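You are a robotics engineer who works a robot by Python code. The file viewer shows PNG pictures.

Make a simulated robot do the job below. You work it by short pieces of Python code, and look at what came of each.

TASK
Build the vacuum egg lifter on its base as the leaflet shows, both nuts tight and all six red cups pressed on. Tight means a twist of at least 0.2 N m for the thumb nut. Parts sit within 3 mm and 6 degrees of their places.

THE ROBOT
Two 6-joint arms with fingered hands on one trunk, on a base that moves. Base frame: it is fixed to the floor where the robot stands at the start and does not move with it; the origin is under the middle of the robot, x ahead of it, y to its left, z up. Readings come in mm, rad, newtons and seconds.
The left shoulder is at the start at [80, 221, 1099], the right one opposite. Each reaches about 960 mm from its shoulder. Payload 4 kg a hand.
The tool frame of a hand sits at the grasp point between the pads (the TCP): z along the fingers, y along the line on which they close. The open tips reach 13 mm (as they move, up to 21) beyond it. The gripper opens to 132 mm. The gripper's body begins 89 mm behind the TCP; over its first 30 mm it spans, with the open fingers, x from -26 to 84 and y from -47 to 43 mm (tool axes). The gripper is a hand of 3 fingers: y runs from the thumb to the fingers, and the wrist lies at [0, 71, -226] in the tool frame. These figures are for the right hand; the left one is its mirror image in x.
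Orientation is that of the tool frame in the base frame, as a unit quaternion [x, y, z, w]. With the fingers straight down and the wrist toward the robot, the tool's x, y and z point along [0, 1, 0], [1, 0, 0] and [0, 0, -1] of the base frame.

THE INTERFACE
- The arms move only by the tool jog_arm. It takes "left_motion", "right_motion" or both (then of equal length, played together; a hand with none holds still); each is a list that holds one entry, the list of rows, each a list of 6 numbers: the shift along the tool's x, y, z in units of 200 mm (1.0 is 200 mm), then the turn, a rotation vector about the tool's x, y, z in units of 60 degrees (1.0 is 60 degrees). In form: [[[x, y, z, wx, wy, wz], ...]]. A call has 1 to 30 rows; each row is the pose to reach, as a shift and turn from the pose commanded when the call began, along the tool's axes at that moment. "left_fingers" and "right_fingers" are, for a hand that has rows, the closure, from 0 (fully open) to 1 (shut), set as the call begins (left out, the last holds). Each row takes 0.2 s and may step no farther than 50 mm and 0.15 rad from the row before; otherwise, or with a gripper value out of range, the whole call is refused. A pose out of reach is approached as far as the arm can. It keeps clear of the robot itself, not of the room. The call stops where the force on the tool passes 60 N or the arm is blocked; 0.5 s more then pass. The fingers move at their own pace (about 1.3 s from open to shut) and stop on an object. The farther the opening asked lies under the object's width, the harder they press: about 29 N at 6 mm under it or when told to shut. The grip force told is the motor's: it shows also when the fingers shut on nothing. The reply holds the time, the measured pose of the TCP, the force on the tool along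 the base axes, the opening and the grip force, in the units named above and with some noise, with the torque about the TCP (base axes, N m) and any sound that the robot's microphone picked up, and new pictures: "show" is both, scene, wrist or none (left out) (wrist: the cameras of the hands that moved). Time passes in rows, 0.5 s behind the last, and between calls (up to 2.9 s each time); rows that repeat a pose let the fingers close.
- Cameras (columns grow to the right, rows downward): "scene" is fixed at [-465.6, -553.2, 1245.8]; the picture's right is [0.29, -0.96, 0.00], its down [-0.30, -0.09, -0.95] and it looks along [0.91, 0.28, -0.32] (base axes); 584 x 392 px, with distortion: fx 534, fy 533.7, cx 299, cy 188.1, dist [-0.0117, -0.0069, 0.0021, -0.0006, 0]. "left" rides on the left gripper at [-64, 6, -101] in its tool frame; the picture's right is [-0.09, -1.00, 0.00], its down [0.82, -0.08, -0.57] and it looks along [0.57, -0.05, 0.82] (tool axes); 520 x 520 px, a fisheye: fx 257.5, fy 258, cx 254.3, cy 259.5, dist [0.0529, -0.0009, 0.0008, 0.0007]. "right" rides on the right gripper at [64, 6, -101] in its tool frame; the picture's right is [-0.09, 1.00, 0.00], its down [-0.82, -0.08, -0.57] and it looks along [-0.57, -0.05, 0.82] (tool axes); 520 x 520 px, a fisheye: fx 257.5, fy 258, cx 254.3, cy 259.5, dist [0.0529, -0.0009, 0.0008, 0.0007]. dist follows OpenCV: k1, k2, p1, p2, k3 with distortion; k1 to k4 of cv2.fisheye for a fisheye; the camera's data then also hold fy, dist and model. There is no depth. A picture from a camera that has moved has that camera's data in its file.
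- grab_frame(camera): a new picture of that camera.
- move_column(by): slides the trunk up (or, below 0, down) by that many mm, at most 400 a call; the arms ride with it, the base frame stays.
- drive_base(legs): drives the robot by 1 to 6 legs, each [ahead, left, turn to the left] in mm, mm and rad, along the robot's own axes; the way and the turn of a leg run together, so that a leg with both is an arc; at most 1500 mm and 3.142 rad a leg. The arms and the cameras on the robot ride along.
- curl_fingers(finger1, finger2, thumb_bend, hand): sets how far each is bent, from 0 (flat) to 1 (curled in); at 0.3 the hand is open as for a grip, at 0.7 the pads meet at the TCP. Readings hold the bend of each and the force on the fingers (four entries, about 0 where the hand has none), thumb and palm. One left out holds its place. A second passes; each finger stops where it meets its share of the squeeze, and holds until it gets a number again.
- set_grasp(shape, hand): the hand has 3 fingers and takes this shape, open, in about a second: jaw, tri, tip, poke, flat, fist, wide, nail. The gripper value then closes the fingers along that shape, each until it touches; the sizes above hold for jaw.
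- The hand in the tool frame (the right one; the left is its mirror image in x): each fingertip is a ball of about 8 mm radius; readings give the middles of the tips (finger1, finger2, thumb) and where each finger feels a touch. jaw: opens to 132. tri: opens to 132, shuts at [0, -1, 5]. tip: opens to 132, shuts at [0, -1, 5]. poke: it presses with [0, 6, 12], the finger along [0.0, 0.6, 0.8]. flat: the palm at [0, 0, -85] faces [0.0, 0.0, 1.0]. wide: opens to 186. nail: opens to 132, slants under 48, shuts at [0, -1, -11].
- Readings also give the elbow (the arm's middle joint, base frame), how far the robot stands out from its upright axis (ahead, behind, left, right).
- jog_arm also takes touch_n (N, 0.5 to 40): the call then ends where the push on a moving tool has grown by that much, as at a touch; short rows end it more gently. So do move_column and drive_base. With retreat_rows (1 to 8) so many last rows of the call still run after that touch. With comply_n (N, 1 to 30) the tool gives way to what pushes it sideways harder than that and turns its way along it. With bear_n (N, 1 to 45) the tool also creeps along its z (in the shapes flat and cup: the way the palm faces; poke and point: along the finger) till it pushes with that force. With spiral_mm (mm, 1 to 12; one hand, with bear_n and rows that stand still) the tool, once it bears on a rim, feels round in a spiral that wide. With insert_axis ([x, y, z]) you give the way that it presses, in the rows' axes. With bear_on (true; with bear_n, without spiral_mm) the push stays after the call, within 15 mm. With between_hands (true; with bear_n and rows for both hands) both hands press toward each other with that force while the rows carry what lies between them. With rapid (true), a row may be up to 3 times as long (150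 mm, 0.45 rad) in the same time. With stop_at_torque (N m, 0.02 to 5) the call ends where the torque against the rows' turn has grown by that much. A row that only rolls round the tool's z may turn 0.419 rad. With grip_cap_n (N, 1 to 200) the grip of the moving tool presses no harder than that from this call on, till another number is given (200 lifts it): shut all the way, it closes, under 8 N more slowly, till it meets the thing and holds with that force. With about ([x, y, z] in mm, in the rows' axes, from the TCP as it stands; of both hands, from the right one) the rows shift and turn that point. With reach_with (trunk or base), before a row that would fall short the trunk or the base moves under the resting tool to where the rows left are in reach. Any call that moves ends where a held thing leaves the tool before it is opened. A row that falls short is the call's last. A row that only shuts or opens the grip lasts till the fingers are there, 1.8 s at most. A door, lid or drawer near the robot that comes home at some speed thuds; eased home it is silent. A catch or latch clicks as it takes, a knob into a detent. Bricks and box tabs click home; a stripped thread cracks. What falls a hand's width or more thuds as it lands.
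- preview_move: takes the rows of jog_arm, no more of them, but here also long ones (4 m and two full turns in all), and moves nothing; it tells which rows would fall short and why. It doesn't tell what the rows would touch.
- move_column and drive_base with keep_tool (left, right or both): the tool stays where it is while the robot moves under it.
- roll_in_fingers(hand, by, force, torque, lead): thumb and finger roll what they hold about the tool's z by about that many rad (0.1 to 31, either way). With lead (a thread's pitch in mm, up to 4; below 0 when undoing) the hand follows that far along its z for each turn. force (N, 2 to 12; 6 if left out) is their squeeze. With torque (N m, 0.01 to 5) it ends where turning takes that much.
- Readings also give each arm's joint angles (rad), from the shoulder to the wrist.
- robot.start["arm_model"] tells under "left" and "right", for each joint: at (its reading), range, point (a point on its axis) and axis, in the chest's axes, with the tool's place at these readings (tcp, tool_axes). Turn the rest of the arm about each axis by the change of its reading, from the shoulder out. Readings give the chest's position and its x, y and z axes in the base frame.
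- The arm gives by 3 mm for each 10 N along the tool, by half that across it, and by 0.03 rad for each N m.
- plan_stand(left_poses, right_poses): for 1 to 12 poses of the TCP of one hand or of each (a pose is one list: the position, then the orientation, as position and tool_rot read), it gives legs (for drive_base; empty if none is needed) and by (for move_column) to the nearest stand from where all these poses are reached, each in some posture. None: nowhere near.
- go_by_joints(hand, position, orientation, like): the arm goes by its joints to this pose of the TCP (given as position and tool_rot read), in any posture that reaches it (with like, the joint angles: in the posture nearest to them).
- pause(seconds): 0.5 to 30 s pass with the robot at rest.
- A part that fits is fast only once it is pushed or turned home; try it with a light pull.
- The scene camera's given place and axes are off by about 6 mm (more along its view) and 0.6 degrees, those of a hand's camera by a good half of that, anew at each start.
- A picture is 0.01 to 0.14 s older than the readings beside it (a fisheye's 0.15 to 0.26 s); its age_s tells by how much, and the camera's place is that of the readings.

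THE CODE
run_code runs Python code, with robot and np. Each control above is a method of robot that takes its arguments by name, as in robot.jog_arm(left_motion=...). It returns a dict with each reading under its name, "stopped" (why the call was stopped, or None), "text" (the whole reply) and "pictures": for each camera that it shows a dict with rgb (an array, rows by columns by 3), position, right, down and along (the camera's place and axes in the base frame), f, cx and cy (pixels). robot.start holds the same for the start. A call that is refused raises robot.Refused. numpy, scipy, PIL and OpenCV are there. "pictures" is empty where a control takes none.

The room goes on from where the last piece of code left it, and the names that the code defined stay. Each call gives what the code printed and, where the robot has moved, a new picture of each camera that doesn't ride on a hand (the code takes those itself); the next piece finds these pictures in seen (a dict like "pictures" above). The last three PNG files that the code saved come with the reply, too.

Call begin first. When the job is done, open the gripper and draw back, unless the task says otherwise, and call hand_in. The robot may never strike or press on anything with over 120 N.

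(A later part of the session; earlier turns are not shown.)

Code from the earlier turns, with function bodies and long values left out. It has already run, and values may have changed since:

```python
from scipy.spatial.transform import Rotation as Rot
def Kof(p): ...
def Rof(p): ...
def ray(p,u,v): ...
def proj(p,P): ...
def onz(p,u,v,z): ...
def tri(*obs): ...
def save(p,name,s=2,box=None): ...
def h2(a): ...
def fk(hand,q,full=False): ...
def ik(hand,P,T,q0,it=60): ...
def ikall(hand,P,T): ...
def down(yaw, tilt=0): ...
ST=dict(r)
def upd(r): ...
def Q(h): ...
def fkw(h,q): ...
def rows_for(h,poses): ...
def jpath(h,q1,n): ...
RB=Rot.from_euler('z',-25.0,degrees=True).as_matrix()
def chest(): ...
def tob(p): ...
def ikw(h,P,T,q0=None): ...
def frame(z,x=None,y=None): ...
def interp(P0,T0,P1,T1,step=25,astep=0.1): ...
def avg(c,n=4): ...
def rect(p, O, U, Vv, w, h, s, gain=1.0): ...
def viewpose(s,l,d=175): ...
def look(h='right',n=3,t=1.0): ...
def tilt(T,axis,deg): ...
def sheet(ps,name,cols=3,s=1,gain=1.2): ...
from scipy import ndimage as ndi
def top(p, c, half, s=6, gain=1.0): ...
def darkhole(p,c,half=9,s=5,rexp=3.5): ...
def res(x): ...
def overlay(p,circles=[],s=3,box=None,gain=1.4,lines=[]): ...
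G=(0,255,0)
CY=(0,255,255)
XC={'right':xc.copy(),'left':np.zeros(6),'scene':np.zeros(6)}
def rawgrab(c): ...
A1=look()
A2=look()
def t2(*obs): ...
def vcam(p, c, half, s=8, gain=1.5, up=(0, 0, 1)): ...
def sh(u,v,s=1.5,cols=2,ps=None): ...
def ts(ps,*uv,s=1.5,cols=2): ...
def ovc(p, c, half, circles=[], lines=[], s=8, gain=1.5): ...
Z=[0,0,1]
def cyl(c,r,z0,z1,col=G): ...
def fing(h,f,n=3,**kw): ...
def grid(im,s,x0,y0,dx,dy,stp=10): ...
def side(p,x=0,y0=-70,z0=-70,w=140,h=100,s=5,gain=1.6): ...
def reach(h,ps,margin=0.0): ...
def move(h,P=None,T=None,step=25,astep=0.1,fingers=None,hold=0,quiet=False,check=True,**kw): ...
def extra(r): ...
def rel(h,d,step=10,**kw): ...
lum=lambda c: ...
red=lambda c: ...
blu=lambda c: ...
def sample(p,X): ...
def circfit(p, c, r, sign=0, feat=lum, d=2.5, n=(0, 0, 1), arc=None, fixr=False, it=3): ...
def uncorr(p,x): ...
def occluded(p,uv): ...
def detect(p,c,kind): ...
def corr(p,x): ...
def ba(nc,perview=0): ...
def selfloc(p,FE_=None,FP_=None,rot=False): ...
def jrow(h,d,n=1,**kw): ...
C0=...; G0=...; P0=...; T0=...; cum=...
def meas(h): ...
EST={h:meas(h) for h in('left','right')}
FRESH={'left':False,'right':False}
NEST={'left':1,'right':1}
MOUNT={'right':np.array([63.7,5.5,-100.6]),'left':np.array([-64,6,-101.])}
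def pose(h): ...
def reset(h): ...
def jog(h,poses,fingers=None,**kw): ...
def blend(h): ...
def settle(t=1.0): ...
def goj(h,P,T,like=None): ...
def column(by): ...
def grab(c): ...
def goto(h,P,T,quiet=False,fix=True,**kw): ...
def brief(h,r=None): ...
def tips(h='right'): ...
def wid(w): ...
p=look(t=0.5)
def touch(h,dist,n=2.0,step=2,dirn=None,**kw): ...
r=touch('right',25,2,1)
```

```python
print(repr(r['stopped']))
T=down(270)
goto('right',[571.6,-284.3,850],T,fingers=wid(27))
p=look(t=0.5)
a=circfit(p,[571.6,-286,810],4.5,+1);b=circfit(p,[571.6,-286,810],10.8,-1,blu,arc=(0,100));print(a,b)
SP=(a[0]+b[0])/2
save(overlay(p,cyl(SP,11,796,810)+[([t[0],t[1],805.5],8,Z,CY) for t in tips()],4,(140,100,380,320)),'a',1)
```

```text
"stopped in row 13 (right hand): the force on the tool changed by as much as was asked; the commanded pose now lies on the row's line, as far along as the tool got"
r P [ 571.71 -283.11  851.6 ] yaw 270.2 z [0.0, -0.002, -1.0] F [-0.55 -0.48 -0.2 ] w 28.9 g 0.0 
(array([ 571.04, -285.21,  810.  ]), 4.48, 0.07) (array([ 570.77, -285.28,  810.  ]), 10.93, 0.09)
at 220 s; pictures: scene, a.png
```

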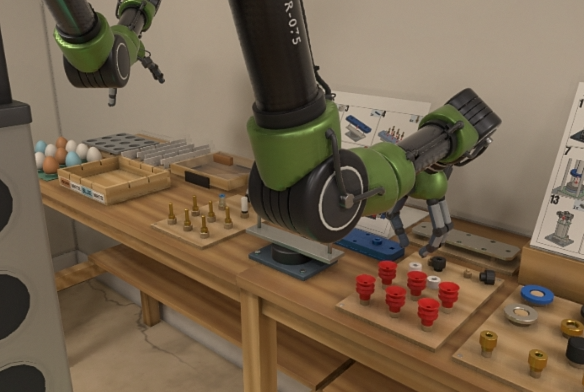

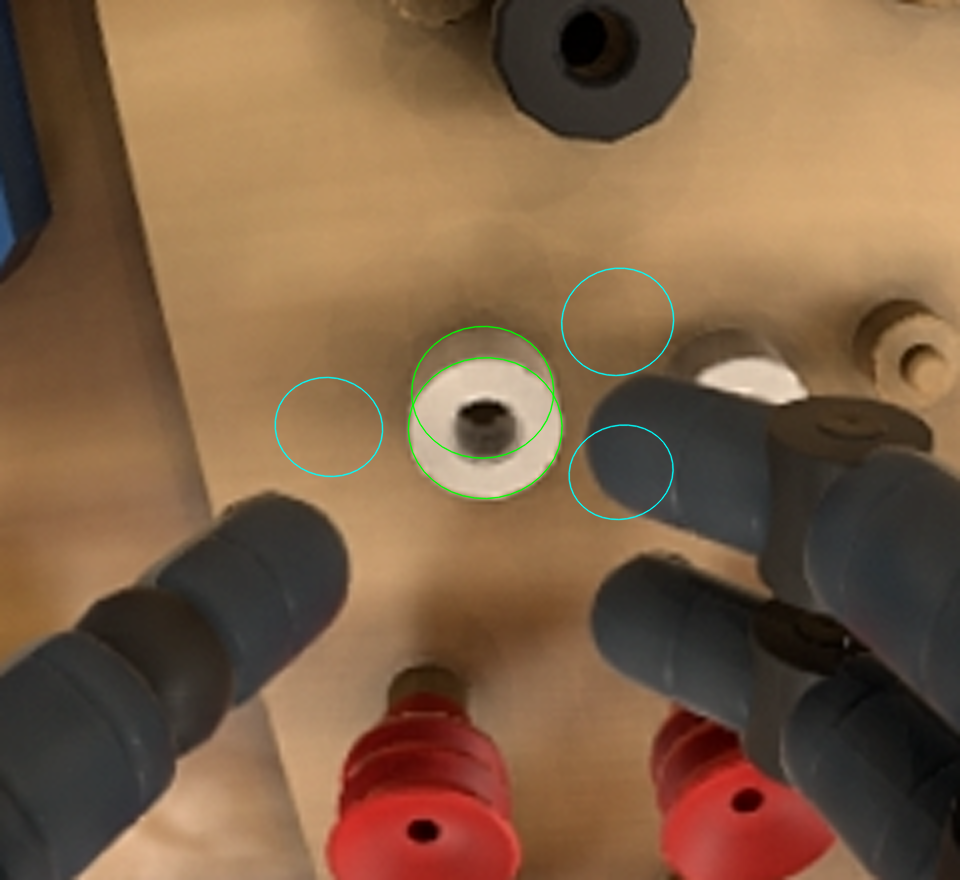

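```python
def hs(h='right'): print('  w',ST[h+'_width'],'g',ST[h+'_gripper_force'],'ff',ST[h+'_finger forces'],'tips',ST[h+'_fingertips'],'F',RB.T@np.array(ST[h+'_wrist_force']),'Tq',RB.T@np.array(ST[h+'_torque']))
G0=np.r_[SP[:2],809.5]-T@[0,1.6,0]
r=move('right',G0,T,step=4,touch_n=2.5)
if not r['stopped']:
    r=fing('right',1.0,6,grip_cap_n=10);hs();print(extra(r))
p=look(t=0.5);save(overlay(p,cyl(SP,11,796,810),4,(140,140,380,340)),'a',1)
```

```text
r P [ 571.66 -284.9   809.  ] yaw 270.2 z [0.0, -0.002, -1.0] F [ 0.12 -0.5   0.3 ] w 28.9 g 0.1 []
  w 15.2 g 8.6 ff [2.8, 3.7, 0.1, 0.1, 6.5, 0.0] tips [[11.3, 13.4, 4.5], [-12.4, 14.8, 5.8], [0.4, -16.1, 4.1]] F [ 0.19  0.31 -0.2 ] Tq [-0.04 -0.02 -0.01]
[]
at 225 s; pictures: scene, a.png
```

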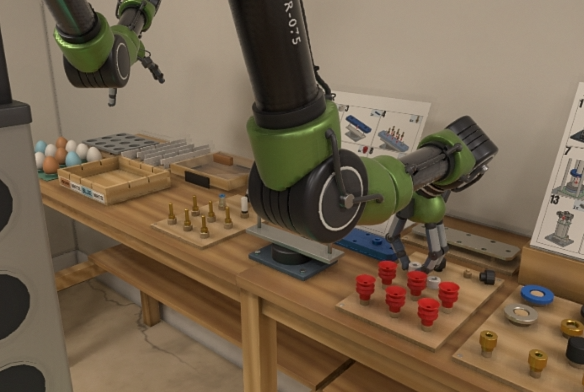

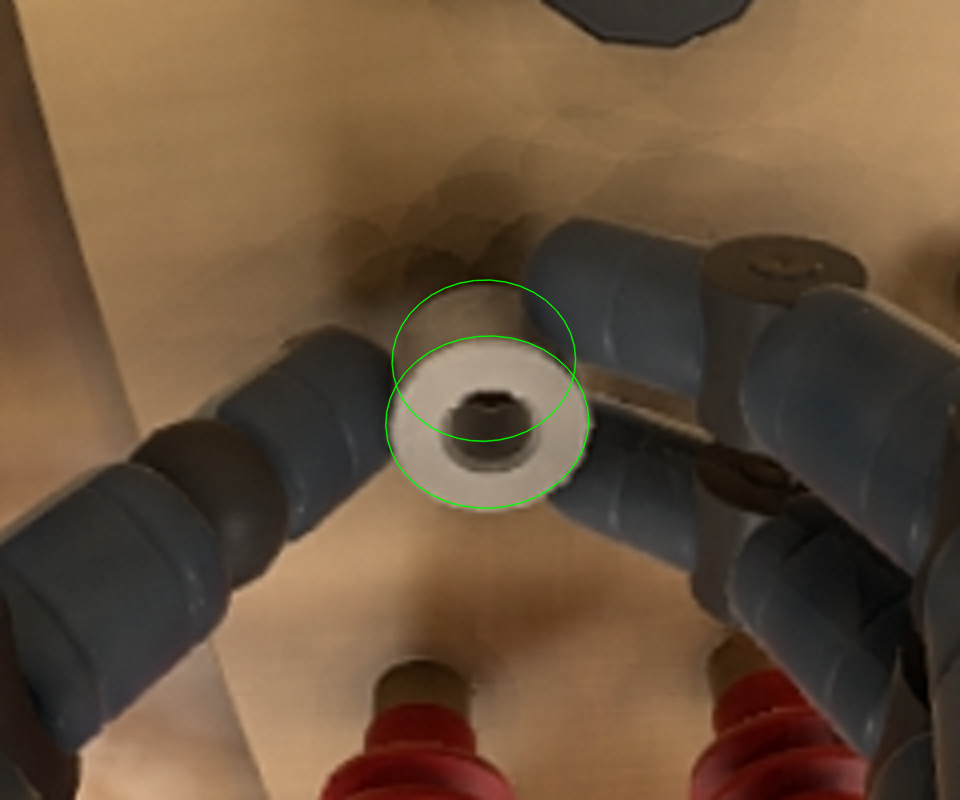

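```python
def totool(p,X): P,T=p['pose'];return T.T@(np.array(X)-P)
def toworld(p,x): P,T=p['pose'];return P+T@np.array(x,float)
zt=totool(p,SP)[2];print('top in tool z',zt)
rel('right',[0,0,20],step=4);rel('right',[0,0,95],step=20,quiet=True)
goto('right',[484,17,925],T)
p=look(t=0.5)
a=circfit(p,toworld(p,[0,1.6,zt]),4.5,+1);b=circfit(p,a[0],10.9,-1,blu,arc=(0,60));print(totool(p,a[0]),a[1:],totool(p,b[0]),b[1:])
SL=np.array([483.7,16,882.2])
save(overlay(p,cyl(a[0],11,a[0][2]-14,a[0][2])+cyl(SL,4,817.5,882)+[(SL,3,Z,CY)],5,(160,130,350,310)),'a',1);hs()
```

```text
top in tool z -0.8145453271737888
r P [ 572.12 -284.69  827.4 ] yaw 270.2 z [0.0, -0.002, -1.0] F [-0.5  -0.34 -1.2 ] w 15.2 g 10.0 []
r P [484.92  14.94 925.4 ] yaw 270.0 z [-0.005, 0.005, -1.0] F [ 0.09  0.04 -0.1 ] w 15.4 g 10.2 
[-2.25  1.14 -0.8 ] (5.0, 0.2) [-1.29  1.31 -0.81] (11.14, 0.06)
  w 15.4 g 9.8 ff [4.3, 4.7, 0.0, 0.0, 8.1, 0.0] tips [[11.3, 13.4, 4.5], [-12.4, 14.8, 5.8], [-0.1, -14.6, 3.1]] F [-0.37 -0.39 -0.1 ] Tq [-0.01 -0.02 -0.02]
at 233 s; pictures: scene, a.png
```

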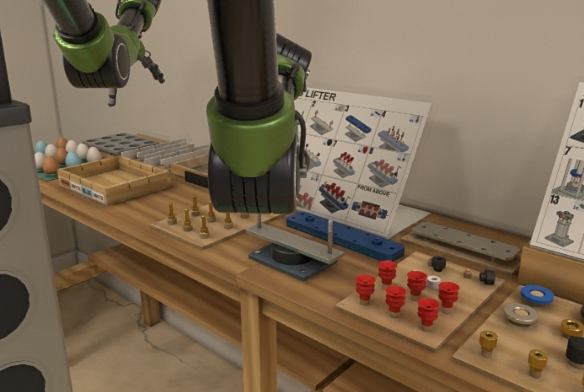

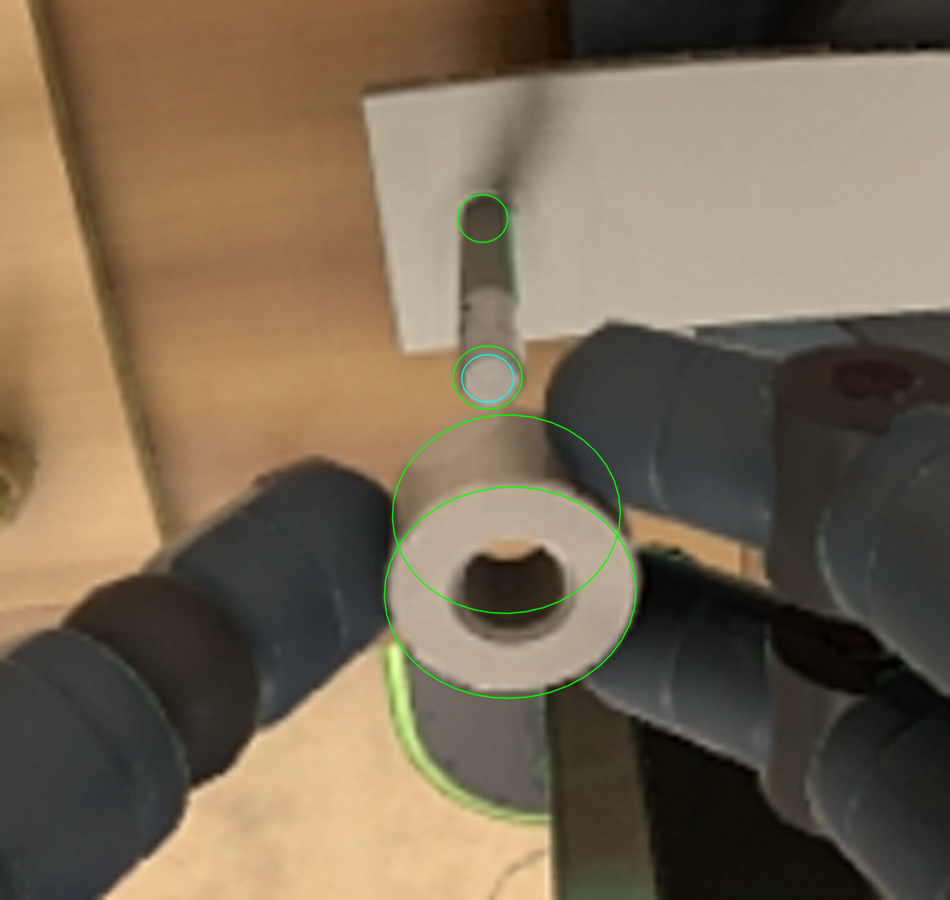

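```python
SL=np.array([483.7,15.8,882.2]);off=np.array([-0.8,1.3,0])
goto('right',np.r_[SL[:2],901]-T@off,T)
r=touch('right',20,2.5,1.5);hs()
p=look(t=0.5);save(overlay(p,cyl(SL,4,817.5,882),5,(160,130,350,310)),'a',1)
```

```text
r P [484.74  18.16 901.6 ] yaw 270.0 z [-0.001, 0.004, -1.0] F [-0.66  0.24  0.4 ] w 15.4 g 10.2 
r P [486.76  16.68 883.2 ] yaw 270.0 z [-0.001, 0.004, -1.0] F [-0.01 -0.45  0.  ] w 15.5 g 10.4 []
  w 15.5 g 10.4 ff [4.2, 5.5, 0.0, 0.1, 7.6, 0.1] tips [[11.3, 13.4, 4.5], [-12.4, 14.8, 5.8], [-0.1, -14.6, 3.1]] F [-0.01 -0.45  0.  ] Tq [-0.03 -0.01 -0.01]
at 241 s; pictures: scene, a.png
```

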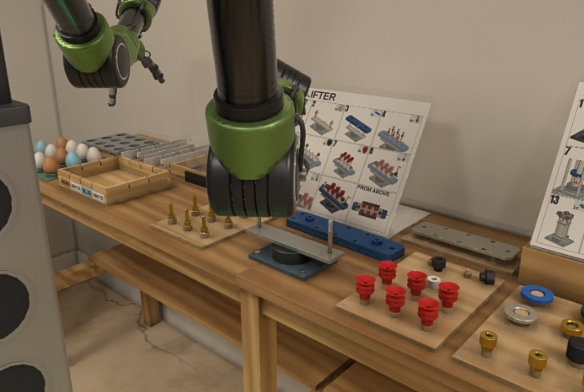

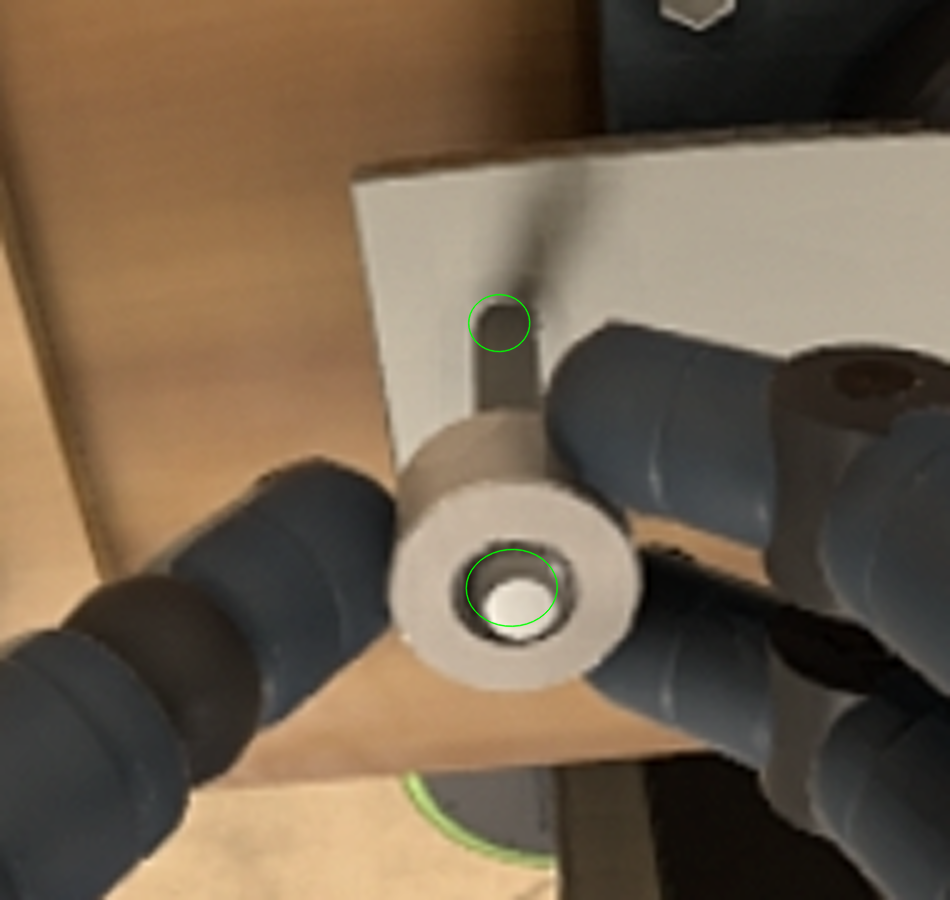

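```python
r=touch('right',42,4,3)
if not r['stopped']: r=touch('right',14,2.5,1)
hs()
if meas('right')[0][2]<838:
    fing('right',wid(30),3);rel('right',[0,0,85],step=10)
    p=look();save(overlay(p,cyl(SL,11,818,832)+cyl(SL,4,882,885),5,(160,100,350,280)),'a',1)
```

```text
r P [486.69  17.53 877.6 ] yaw 270.0 z [-0.001, 0.004, -1.0] F [-0.47 -0.88  0.7 ] w 16.5 g 10.0 ["stopped in row 5 (right hand): the force on the tool changed by as much as was asked; the commanded pose now lies on the row's line, as far along as the tool got"]
  w 16.5 g 10.0 ff [4.3, 6.4, 0.0, 0.0, 7.7, 0.0] tips [[11.1, 14.5, 4.1], [-12.4, 14.8, 5.8], [-0.1, -14.6, 3.1]] F [-0.47 -0.88  0.7 ] Tq [ 0.   -0.01 -0.01]
at 242 s; pictures: scene
```

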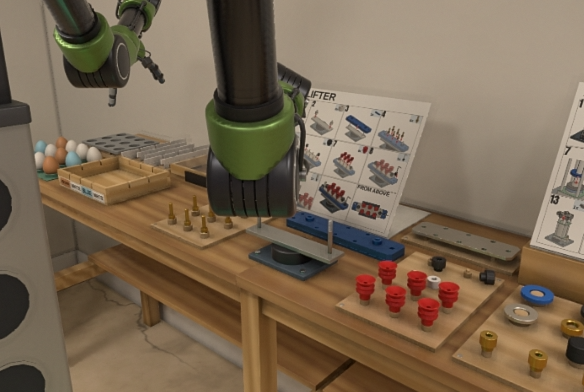

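```python
p=look(t=0.5);save(overlay(p,cyl(SL,4,817.5,885),5,(160,130,350,310)),'a',1)
move('right',[485.2,16.8,877.6],T);r=settle(1);hs()
r=touch('right',36,4,3)
if not r['stopped']: r=touch('right',14,2.5,1)
hs()
p=look(t=0.5);save(overlay(p,cyl(SL,4,817.5,885),4,(140,130,380,380)),'b',1)
```

```text
r P [484.51  17.72 876.8 ] yaw 270.0 z [-0.001, 0.004, -1.0] F [0.82 0.38 0.4 ] w 15.9 g 9.1 []
  w 15.9 g 10.2 ff [4.6, 5.7, 0.1, 0.0, 8.3, 0.1] tips [[11.1, 14.5, 4.1], [-12.4, 14.8, 5.8], [-0.1, -14.6, 3.1]] F [ 0.23 -1.44 -0.1 ] Tq [-0.   -0.01  0.01]
r P [486.62  14.84 841.5 ] yaw 270.2 z [-0.002, -0.002, -1.0] F [ 0.76  1.46 -0.1 ] w 15.8 g 10.0 []
r P [484.31  15.31 837.  ] yaw 270.2 z [-0.001, -0.004, -1.0] F [ 0.45  0.21 -0.3 ] w 15.8 g 9.6 ["stopped in row 7 (right hand): the force on the tool changed by as much as was asked; the commanded pose now lies on the row's line, as far along as the tool got"]
  w 15.8 g 9.6 ff [3.9, 6.4, 0.1, 0.0, 8.2, 0.1] tips [[12.1, 12.7, 4.0], [-11.3, 13.9, 4.8], [-0.1, -16.5, 3.1]] F [ 0.45  0.21 -0.3 ] Tq [ 0.04 -0.01  0.03]
at 249 s; pictures: scene, a.png, b.png
```

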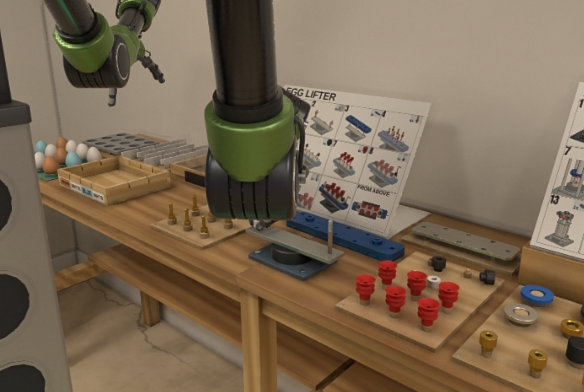

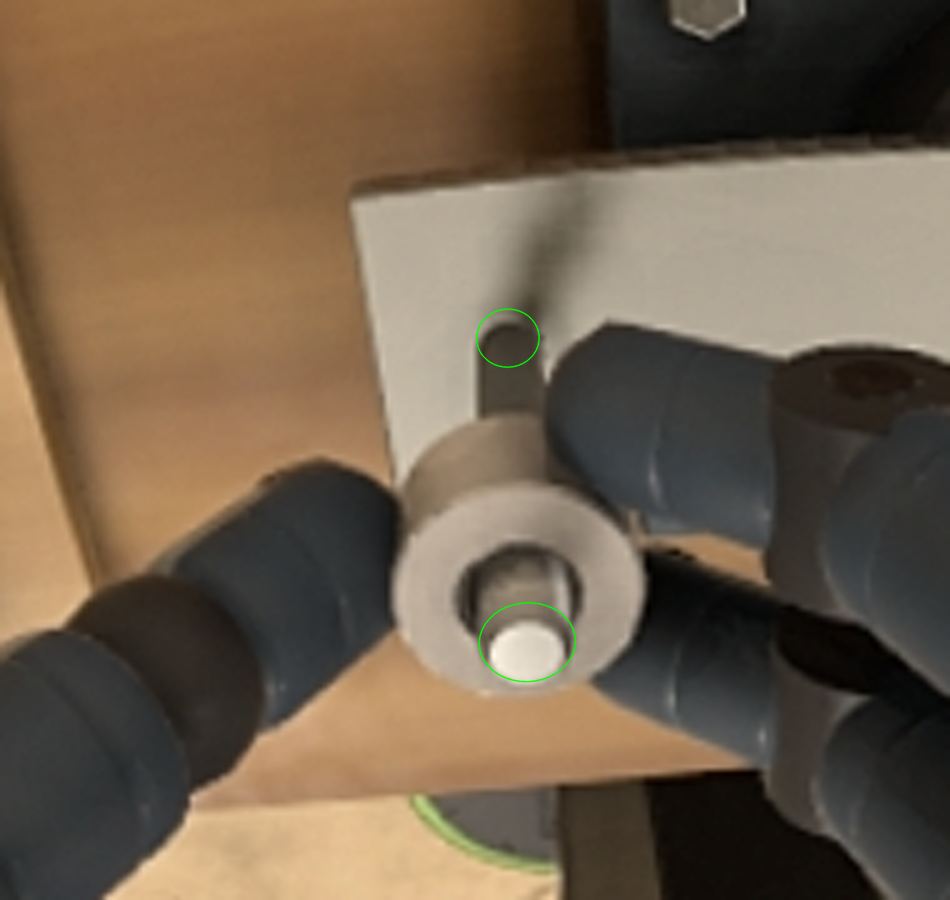

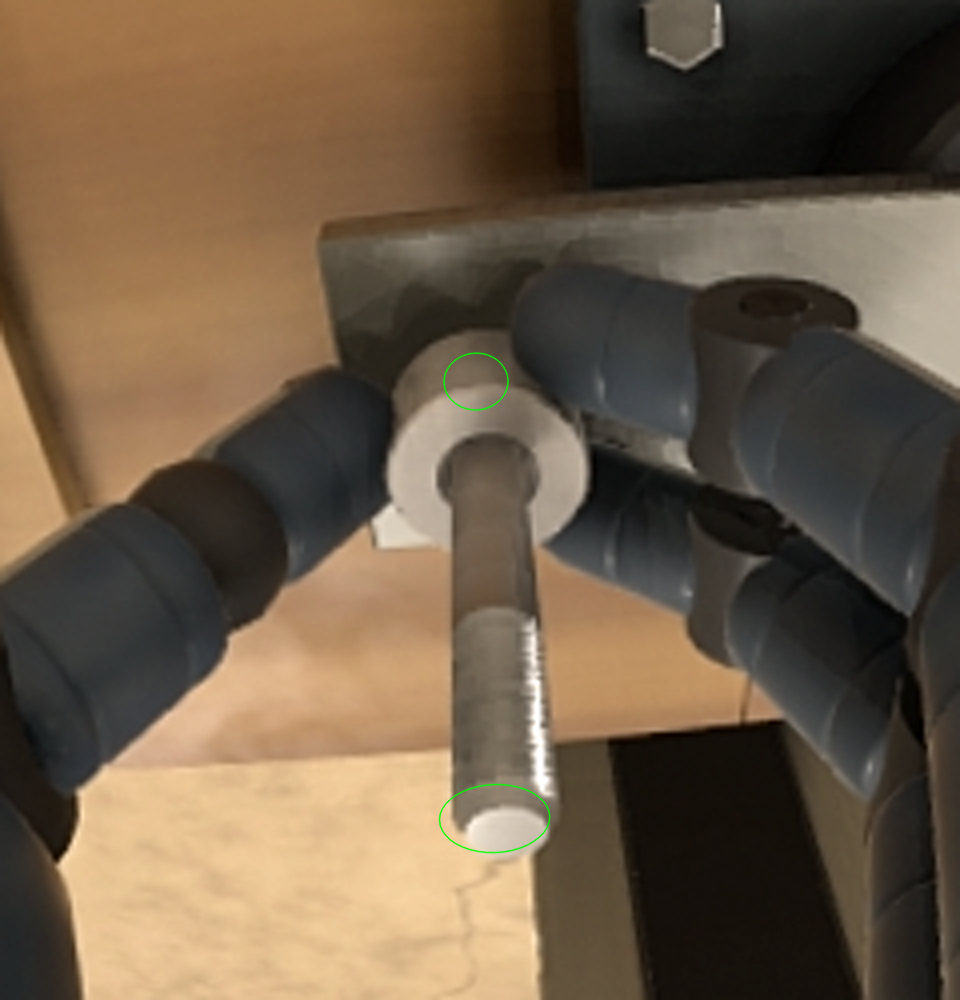

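```python
r=touch('right',8,4,1);hs()
fing('right',wid(30),3);rel('right',[0,0,90],step=10)
p=look();SL=np.array([483.3,15.2,885.3]);save(overlay(p,cyl(SL,11,818,832)+cyl(SL,3,885.3,885.3),5,(160,100,350,280)),'a',1)
```

```text
r P [484.03  15.18 836.9 ] yaw 270.2 z [-0.001, -0.004, -1.0] F [0.01 0.22 0.1 ] w 15.9 g 10.3 ["stopped in row 4 (right hand): the force on the tool changed by as much as was asked; the commanded pose now lies on the row's line, as far along as the tool got"]
  w 15.9 g 10.3 ff [3.9, 6.7, 0.1, 0.0, 8.1, 0.0] tips [[12.1, 12.7, 4.0], [-12.0, 14.6, 4.3], [-0.1, -16.5, 3.1]] F [0.01 0.22 0.1 ] Tq [-0.04  0.03 -0.01]
r P [484.74  16.51 926.  ] yaw 270.2 z [-0.002, -0.002, -1.0] F [0.  0.  1.6] w 30.7 g 0.0 []
at 255 s; pictures: scene, a.png
```

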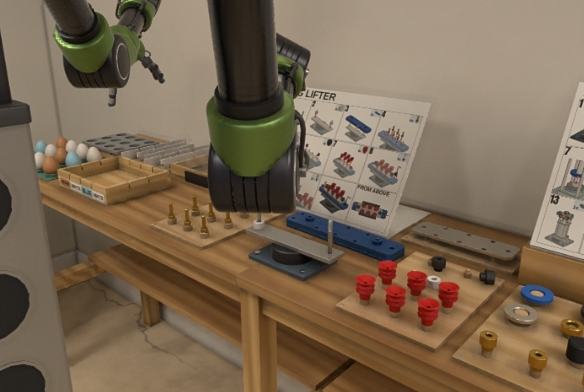

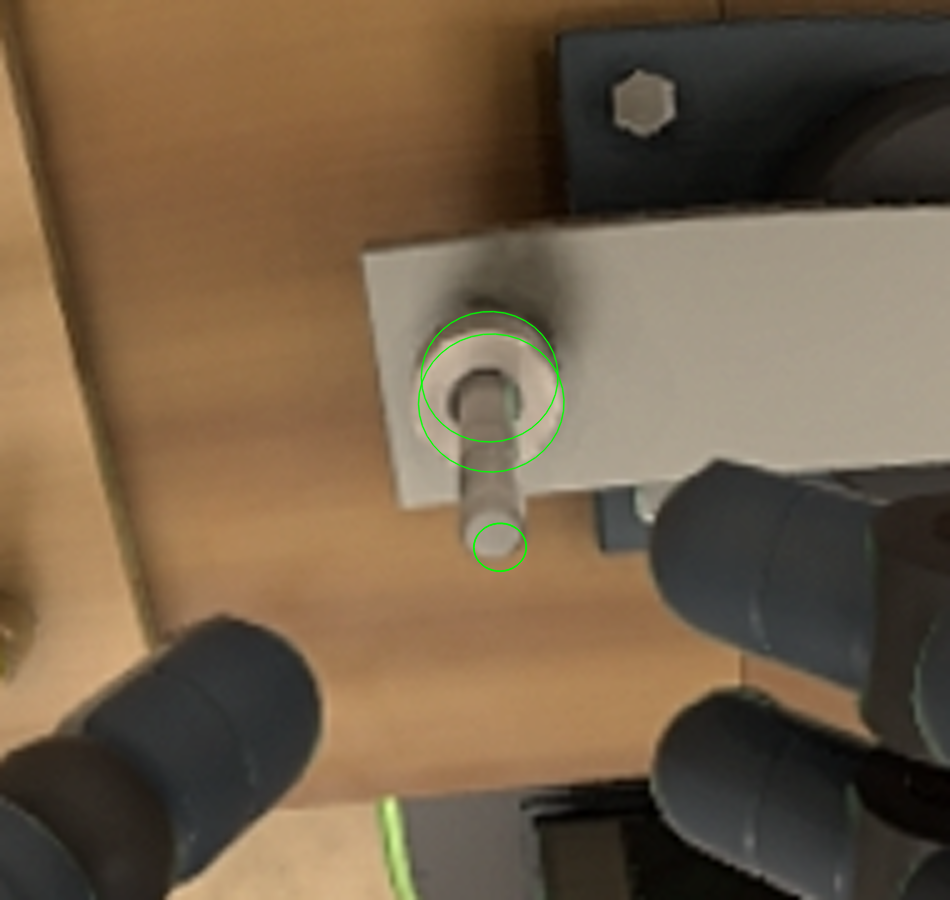

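```python
T=down(224)
move('right',[566,-324,930],down(240),quiet=True)
goto('right',[566,-324,865],T,fingers=wid(24))
p=look(t=0.5);A4=p
a=circfit(p,[565.6,-325.9,800],4.5,+1);b=circfit(p,[565.6,-325.9,800],10.9,-1,blu,arc=(0,100));print(a,b)
SP=(a[0]+b[0])/2
for z in (826,828,830,832):
    print(z,[circfit(q,[507.6,-325.4,z],15,-1,red,arc=(0,80),d=3) for q in (A1,A2)])
for z in (794,796,798): print(z,[circfit(q,[573,-356,z],7.5,-1,lum,arc=(0,90),d=2) for q in (A1,p)])
save(overlay(p,cyl(SP,11,786,800)+[([t[0],t[1],797],8,Z,CY) for t in tips()]+cyl([507.6,-325.4],15,830,830),3,(120,80,440,380)),'a',1)
```

```text
r P [ 566.39 -325.64  865.6 ] yaw 224.0 z [-0.004, 0.001, -1.0] F [ 0.07 -0.63  0.  ] w 23.9 g 0.0 
(array([ 565.61, -325.79,  800.  ]), 4.62, 0.12) (array([ 565.68, -325.71,  800.  ]), 10.96, 0.09)
826 [(array([ 507.34, -324.84,  826.  ]), 16.39, 0.22), (array([ 509.39, -326.03,  826.  ]), 16.05, 0.11)]
828 [(array([ 508.81, -325.18,  828.  ]), 16.12, 0.19), (array([ 509.34, -326.24,  828.  ]), 15.82, 0.15)]
830 [(array([ 510.37, -325.55,  830.  ]), 15.96, 0.2), (array([ 509.28, -326.62,  830.  ]), 15.68, 0.13)]
832 [(array([ 511.91, -325.9 ,  832.  ]), 15.78, 0.17), (array([ 509.26, -326.93,  832.  ]), 15.48, 0.14)]
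794 [(array([ 573.79, -355.84,  794.  ]), 7.84, 0.06), (array([ 572.86, -355.73,  794.  ]), 7.97, 0.06)]
796 [(array([ 574.33, -355.85,  796.  ]), 7.71, 0.06), (array([ 573.24, -355.88,  796.  ]), 7.87, 0.06)]
798 [(array([ 575.02, -355.83,  798.  ]), 7.68, 0.07), (array([ 573.6 , -356.04,  798.  ]), 7.75, 0.06)]
at 263 s; pictures: scene, a.png
```

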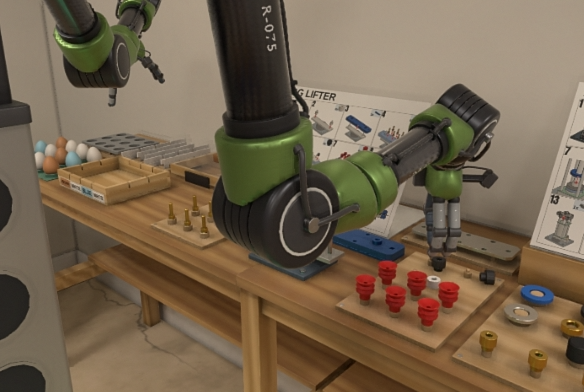

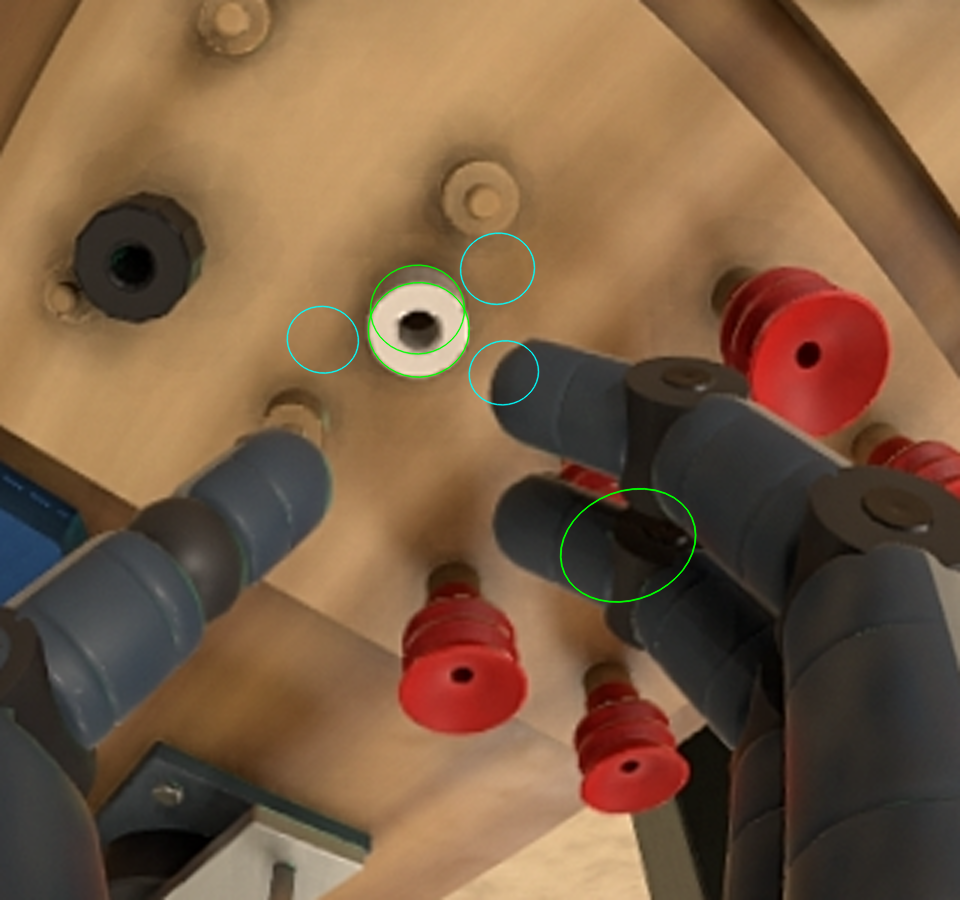

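```python
G0=np.r_[SP[:2],816]-T@[1.0,1.6,0]
r=move('right',G0,T,step=4,touch_n=2.5)
if not r['stopped']:
    settle();r=touch('right',18,2,1);hs()
p=look(t=0.5);save(overlay(p,cyl(SP,11,786,800),3,(140,140,460,400)),'a',1)
```

```text
r P [ 566.3  -322.38  815.9 ] yaw 224.0 z [0.006, -0.003, -1.0] F [0.47 0.66 0.5 ] w 23.9 g 0.0 []
r P [ 565.22 -324.31  802.7 ] yaw 224.0 z [0.006, -0.003, -1.0] F [-0.18  0.14  1.9 ] w 24.0 g 0.0 ["stopped in row 15 (right hand): the force on the tool changed by as much as was asked; the commanded pose now lies on the row's line, as far along as the tool got"]
  w 24.0 g 0.0 ff [0.1, 1.4, 0.0, 0.1, 0.0, 0.0] tips [[12.3, 19.2, 5.1], [-11.7, 19.7, 4.3], [-0.7, -20.4, 4.1]] F [-0.18  0.14  1.9 ] Tq [-0.01  0.05  0.02]
at 271 s; pictures: scene, a.png
```

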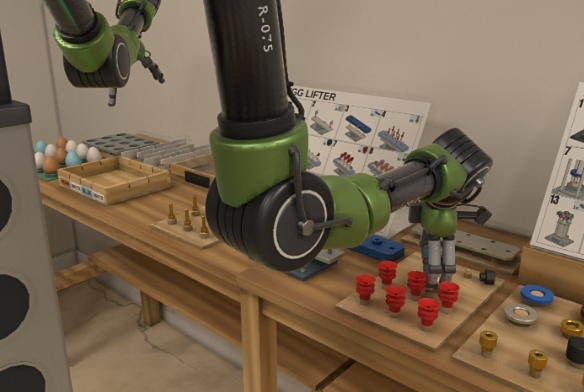

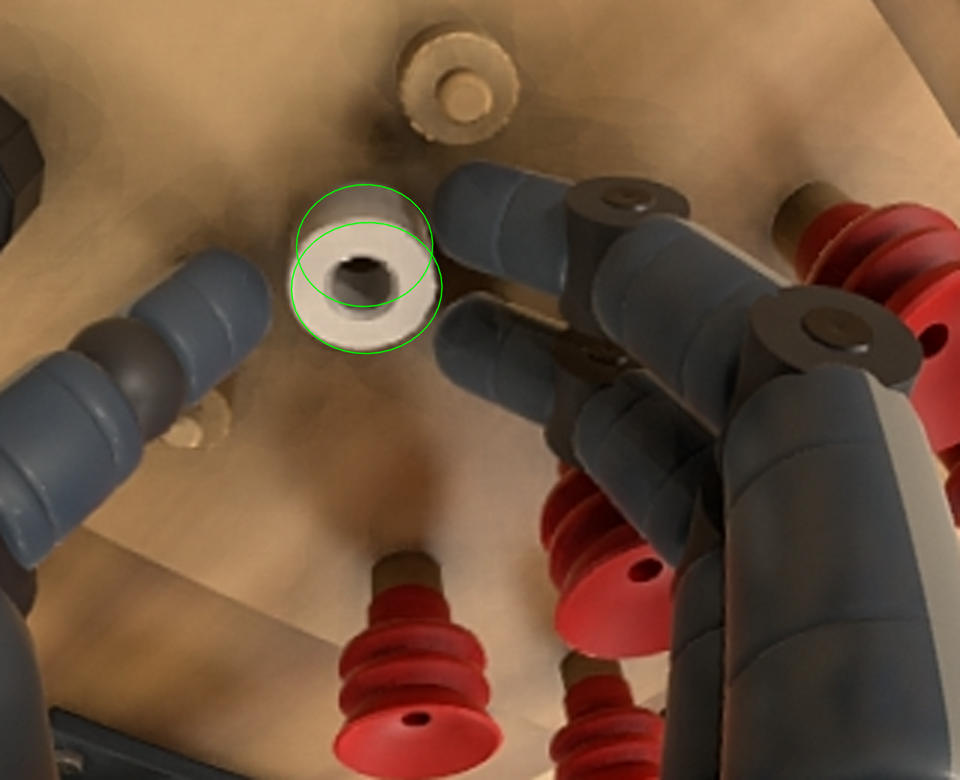

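```python
r=fing('right',1.0,6,grip_cap_n=8);hs()
p=look(t=0.5);zt=totool(p,SP)[2];im1=overlay(p,cyl(SP,11,786,800),3,(140,140,400,340))
rel('right',[0,0,20],step=4);hs();p=look(t=0.5);im2=overlay(p,[],3,(140,140,400,340))
sheet([im1,im2],'a',2,1,1);print(zt)
```

```text
w 12.9 g 5.7 ff [2.5, 2.0, 0.0, 0.0, 4.8, 0.1] tips [[11.7, 17.4, 4.3], [-11.9, 11.0, 5.8], [-0.4, -14.9, 4.2]] F [ 0.94 -0.12  0.6 ] Tq [-0.01  0.03  0.  ]
r P [ 565.69 -321.78  821.2 ] yaw 224.0 z [0.006, -0.003, -1.0] F [ 0.27  0.13 -0.1 ] w 12.9 g 5.5 []
  w 12.9 g 5.5 ff [2.6, 2.5, 0.0, 0.0, 5.3, 0.0] tips [[11.7, 17.4, 4.3], [-11.9, 11.0, 5.8], [-0.4, -14.9, 4.2]] F [ 0.27  0.13 -0.1 ] Tq [-0.03 -0.01  0.  ]
2.881022470995673
at 275 s; pictures: scene, a.png
```

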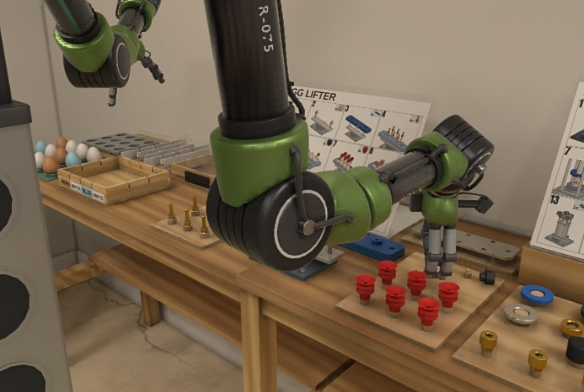

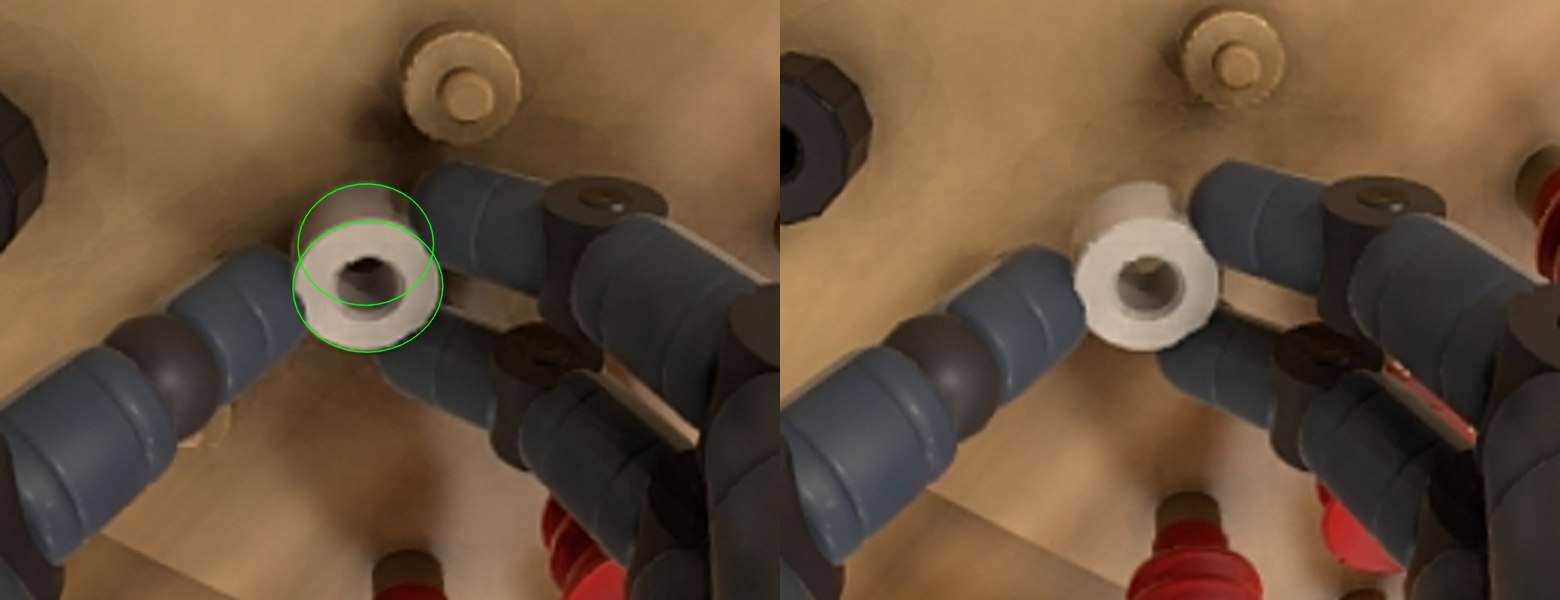

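```python
rel('right',[0,0,105],step=15,quiet=True)
T=down(260);SR=np.array([489,-160.8,883.5])
goto('right',np.r_[SR[:2],928],T,step=15)
p=look(t=0.5)
a=circfit(p,toworld(p,[2,1.6,zt]),4.8,+1);b=circfit(p,a[0],10.9,-1,blu,arc=(0,50),fixr=True);print(totool(p,a[0]),a[1:],totool(p,b[0]),b[1:])
print(circfit(p,SR,3,-1,d=1.5))
save(overlay(p,cyl(b[0],11,a[0][2]-14,a[0][2])+cyl(SR,4,821,821)+[(SR,3,Z,CY)],5,(160,130,350,310)),'a',1);hs()
```

```text
r P [ 488.55 -161.79  928.5 ] yaw 260.1 z [-0.002, -0.002, -1.0] F [ 0.85 -0.16  0.  ] w 13.1 g 5.9 
[0.78 0.51 2.88] (4.56, 0.3) [2.18 0.08 2.88] (10.9, 0.11)
(array([ 487.89, -161.47,  883.5 ]), 3.67, 0.19)
  w 13.1 g 5.6 ff [3.6, 2.9, 0.0, 0.1, 4.9, 0.0] tips [[11.8, 16.0, 4.5], [-12.2, 9.7, 4.7], [-0.4, -14.9, 4.2]] F [ 0.4  -0.15  1.  ] Tq [-0.04  0.    0.02]
at 283 s; pictures: scene, a.png
```

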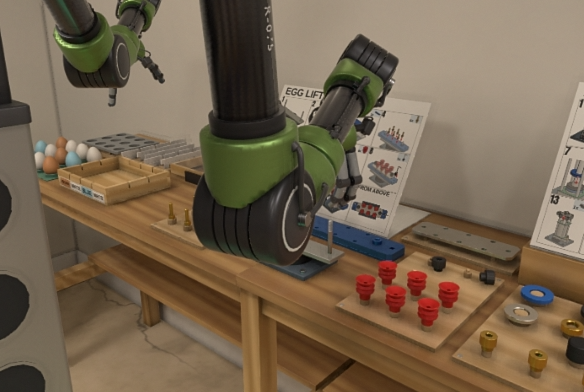

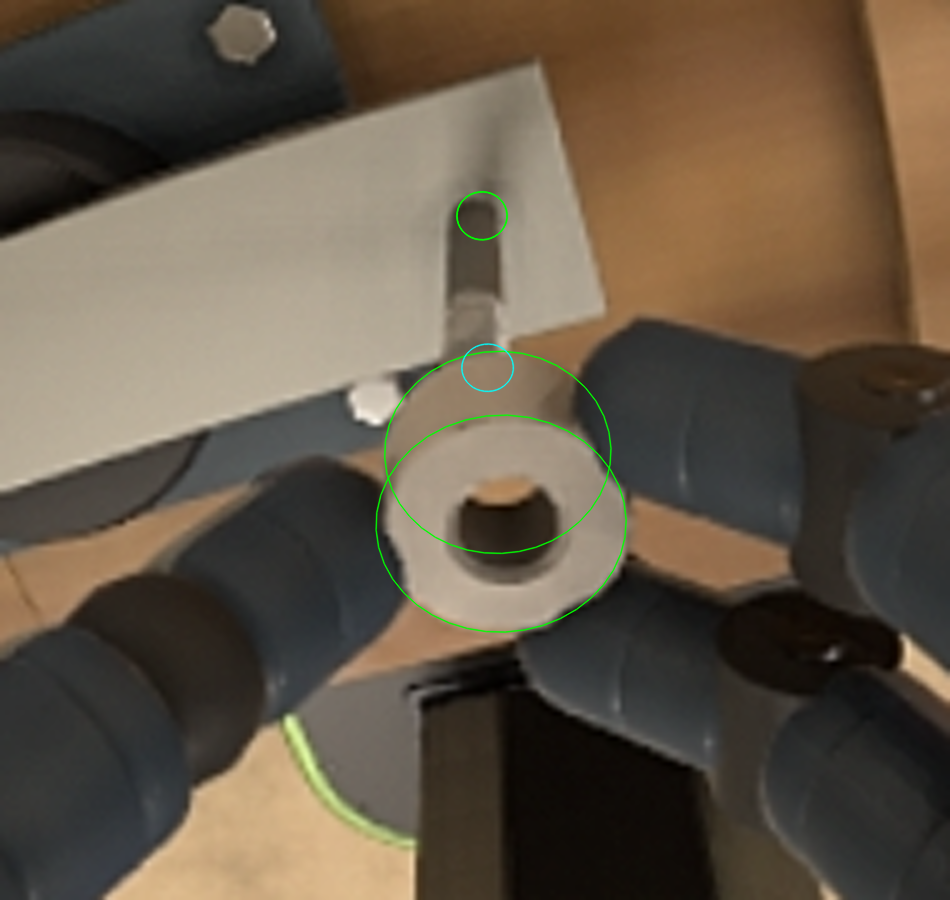

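```python
def bearing(p,c,r,z0,z1,feat=lum,d=3.0,n=14):
    # lateral offset of a vertical cylinder's mid line; returns (unit normal m, m.X) lines
    c=np.array([c[0],c[1],0.]);v=c-p['position'];v[2]=0;v/=np.linalg.norm(v);m=np.array([-v[1],v[0],0])
    ss=np.arange(-(r+d+1),r+d+1.01,0.1);zs=np.linspace(z0,z1,n)
    X=c+ss[None,:,None]*m+zs[:,None,None]*np.array([0,0,1.]);im=sample(p,X)
    g=np.linalg.norm(ndi.gaussian_filter1d(im,3,axis=1,order=1,mode='nearest'),axis=2)
    g=np.minimum(g,np.percentile(g,92)).mean(0);best=None
    for rr in np.arange(r-0.3,r+0.51,0.1):
        for o in np.arange(-d,d,0.05):
            sc=np.interp(o-rr,ss,g)*np.interp(o+rr,ss,g)
            if best is None or sc>best[0]: best=(sc,o,rr)
    return m[:2],m@c+best[1],round(best[1],2),round(best[2],2)
def axisfit(ps,c,r,z0,z1,**kw):
    B=[bearing(p,c,r,z0,z1,**kw) for p in ps];A=np.array([b[0] for b in B]);y=np.array([b[1] for b in B])
    X=np.linalg.lstsq(np.r_[A,np.eye(2)*0.03],np.r_[y,np.array(c[:2])*0.03],rcond=None)[0]
    return X,A@X-y,[(b[2],b[3]) for b in B]
ps=[p]
for d in ([-25,45,0],[-25,-45,0]):
    goto('right',np.r_[SR[:2],930]+d,T,quiet=True);ps.append(look(t=0.5))
X,e,o=axisfit(ps,SR,4,828,860);print(X,e,o)
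sheet([ovc(q,[X[0],X[1],855],35,cyl(X,4,821,821)+cyl(X,3,883.5,883.5),s=7) for q in ps],'a',3,1,1)
```

```text
[ 488.95 -159.41] [ 0.16 -0.12 -0.14] [(np.float64(-1.5), np.float64(4.0)), (np.float64(-0.9), np.float64(3.9)), (np.float64(-0.5), np.float64(4.0))]
at 288 s; pictures: scene, a.png
```

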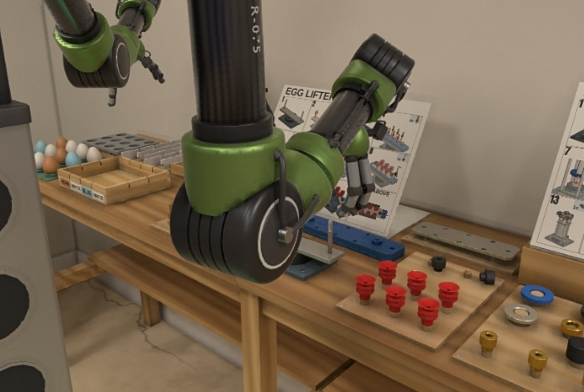

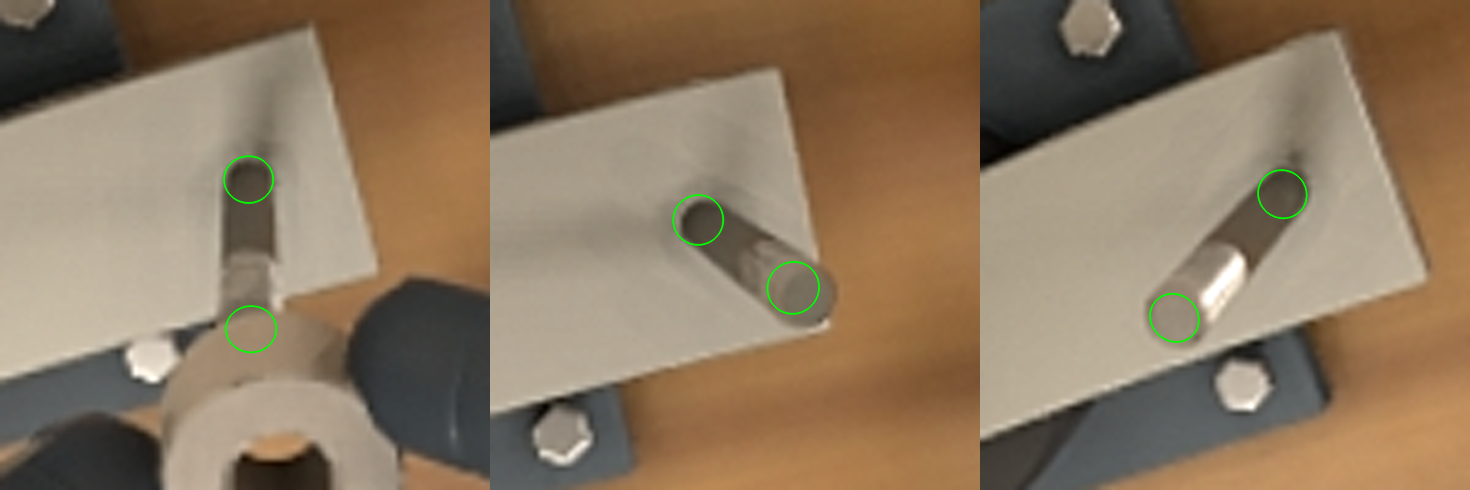

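```python
SR=np.array([488.8,-159.6,884]);off=np.array([2.1,0.4,0])
goto('right',np.r_[SR[:2],920]-T@off,T,quiet=True)
goto('right',np.r_[SR[:2],906]-T@off,T)
r=touch('right',22,3,1.5);hs()
p=look(t=0.5);save(overlay(p,cyl(SR,3,884,884),5,(160,130,350,310)),'a',1)
```

```text
r P [ 486.8  -158.52  908.  ] yaw 259.6 z [0.001, 0.004, -1.0] F [ 0.01  0.22 -0.1 ] w 13.1 g 5.3 
r P [ 486.59 -158.29  883.6 ] yaw 259.6 z [0.001, 0.004, -1.0] F [-1.19 -1.   -0.5 ] w 13.0 g 5.7 []
  w 13.0 g 5.7 ff [3.8, 4.1, 0.0, 0.0, 4.8, 0.1] tips [[11.6, 17.1, 5.5], [-12.2, 9.7, 4.7], [-0.4, -14.9, 4.2]] F [-1.19 -1.   -0.5 ] Tq [0.02 0.04 0.01]
at 296 s; pictures: scene, a.png
```

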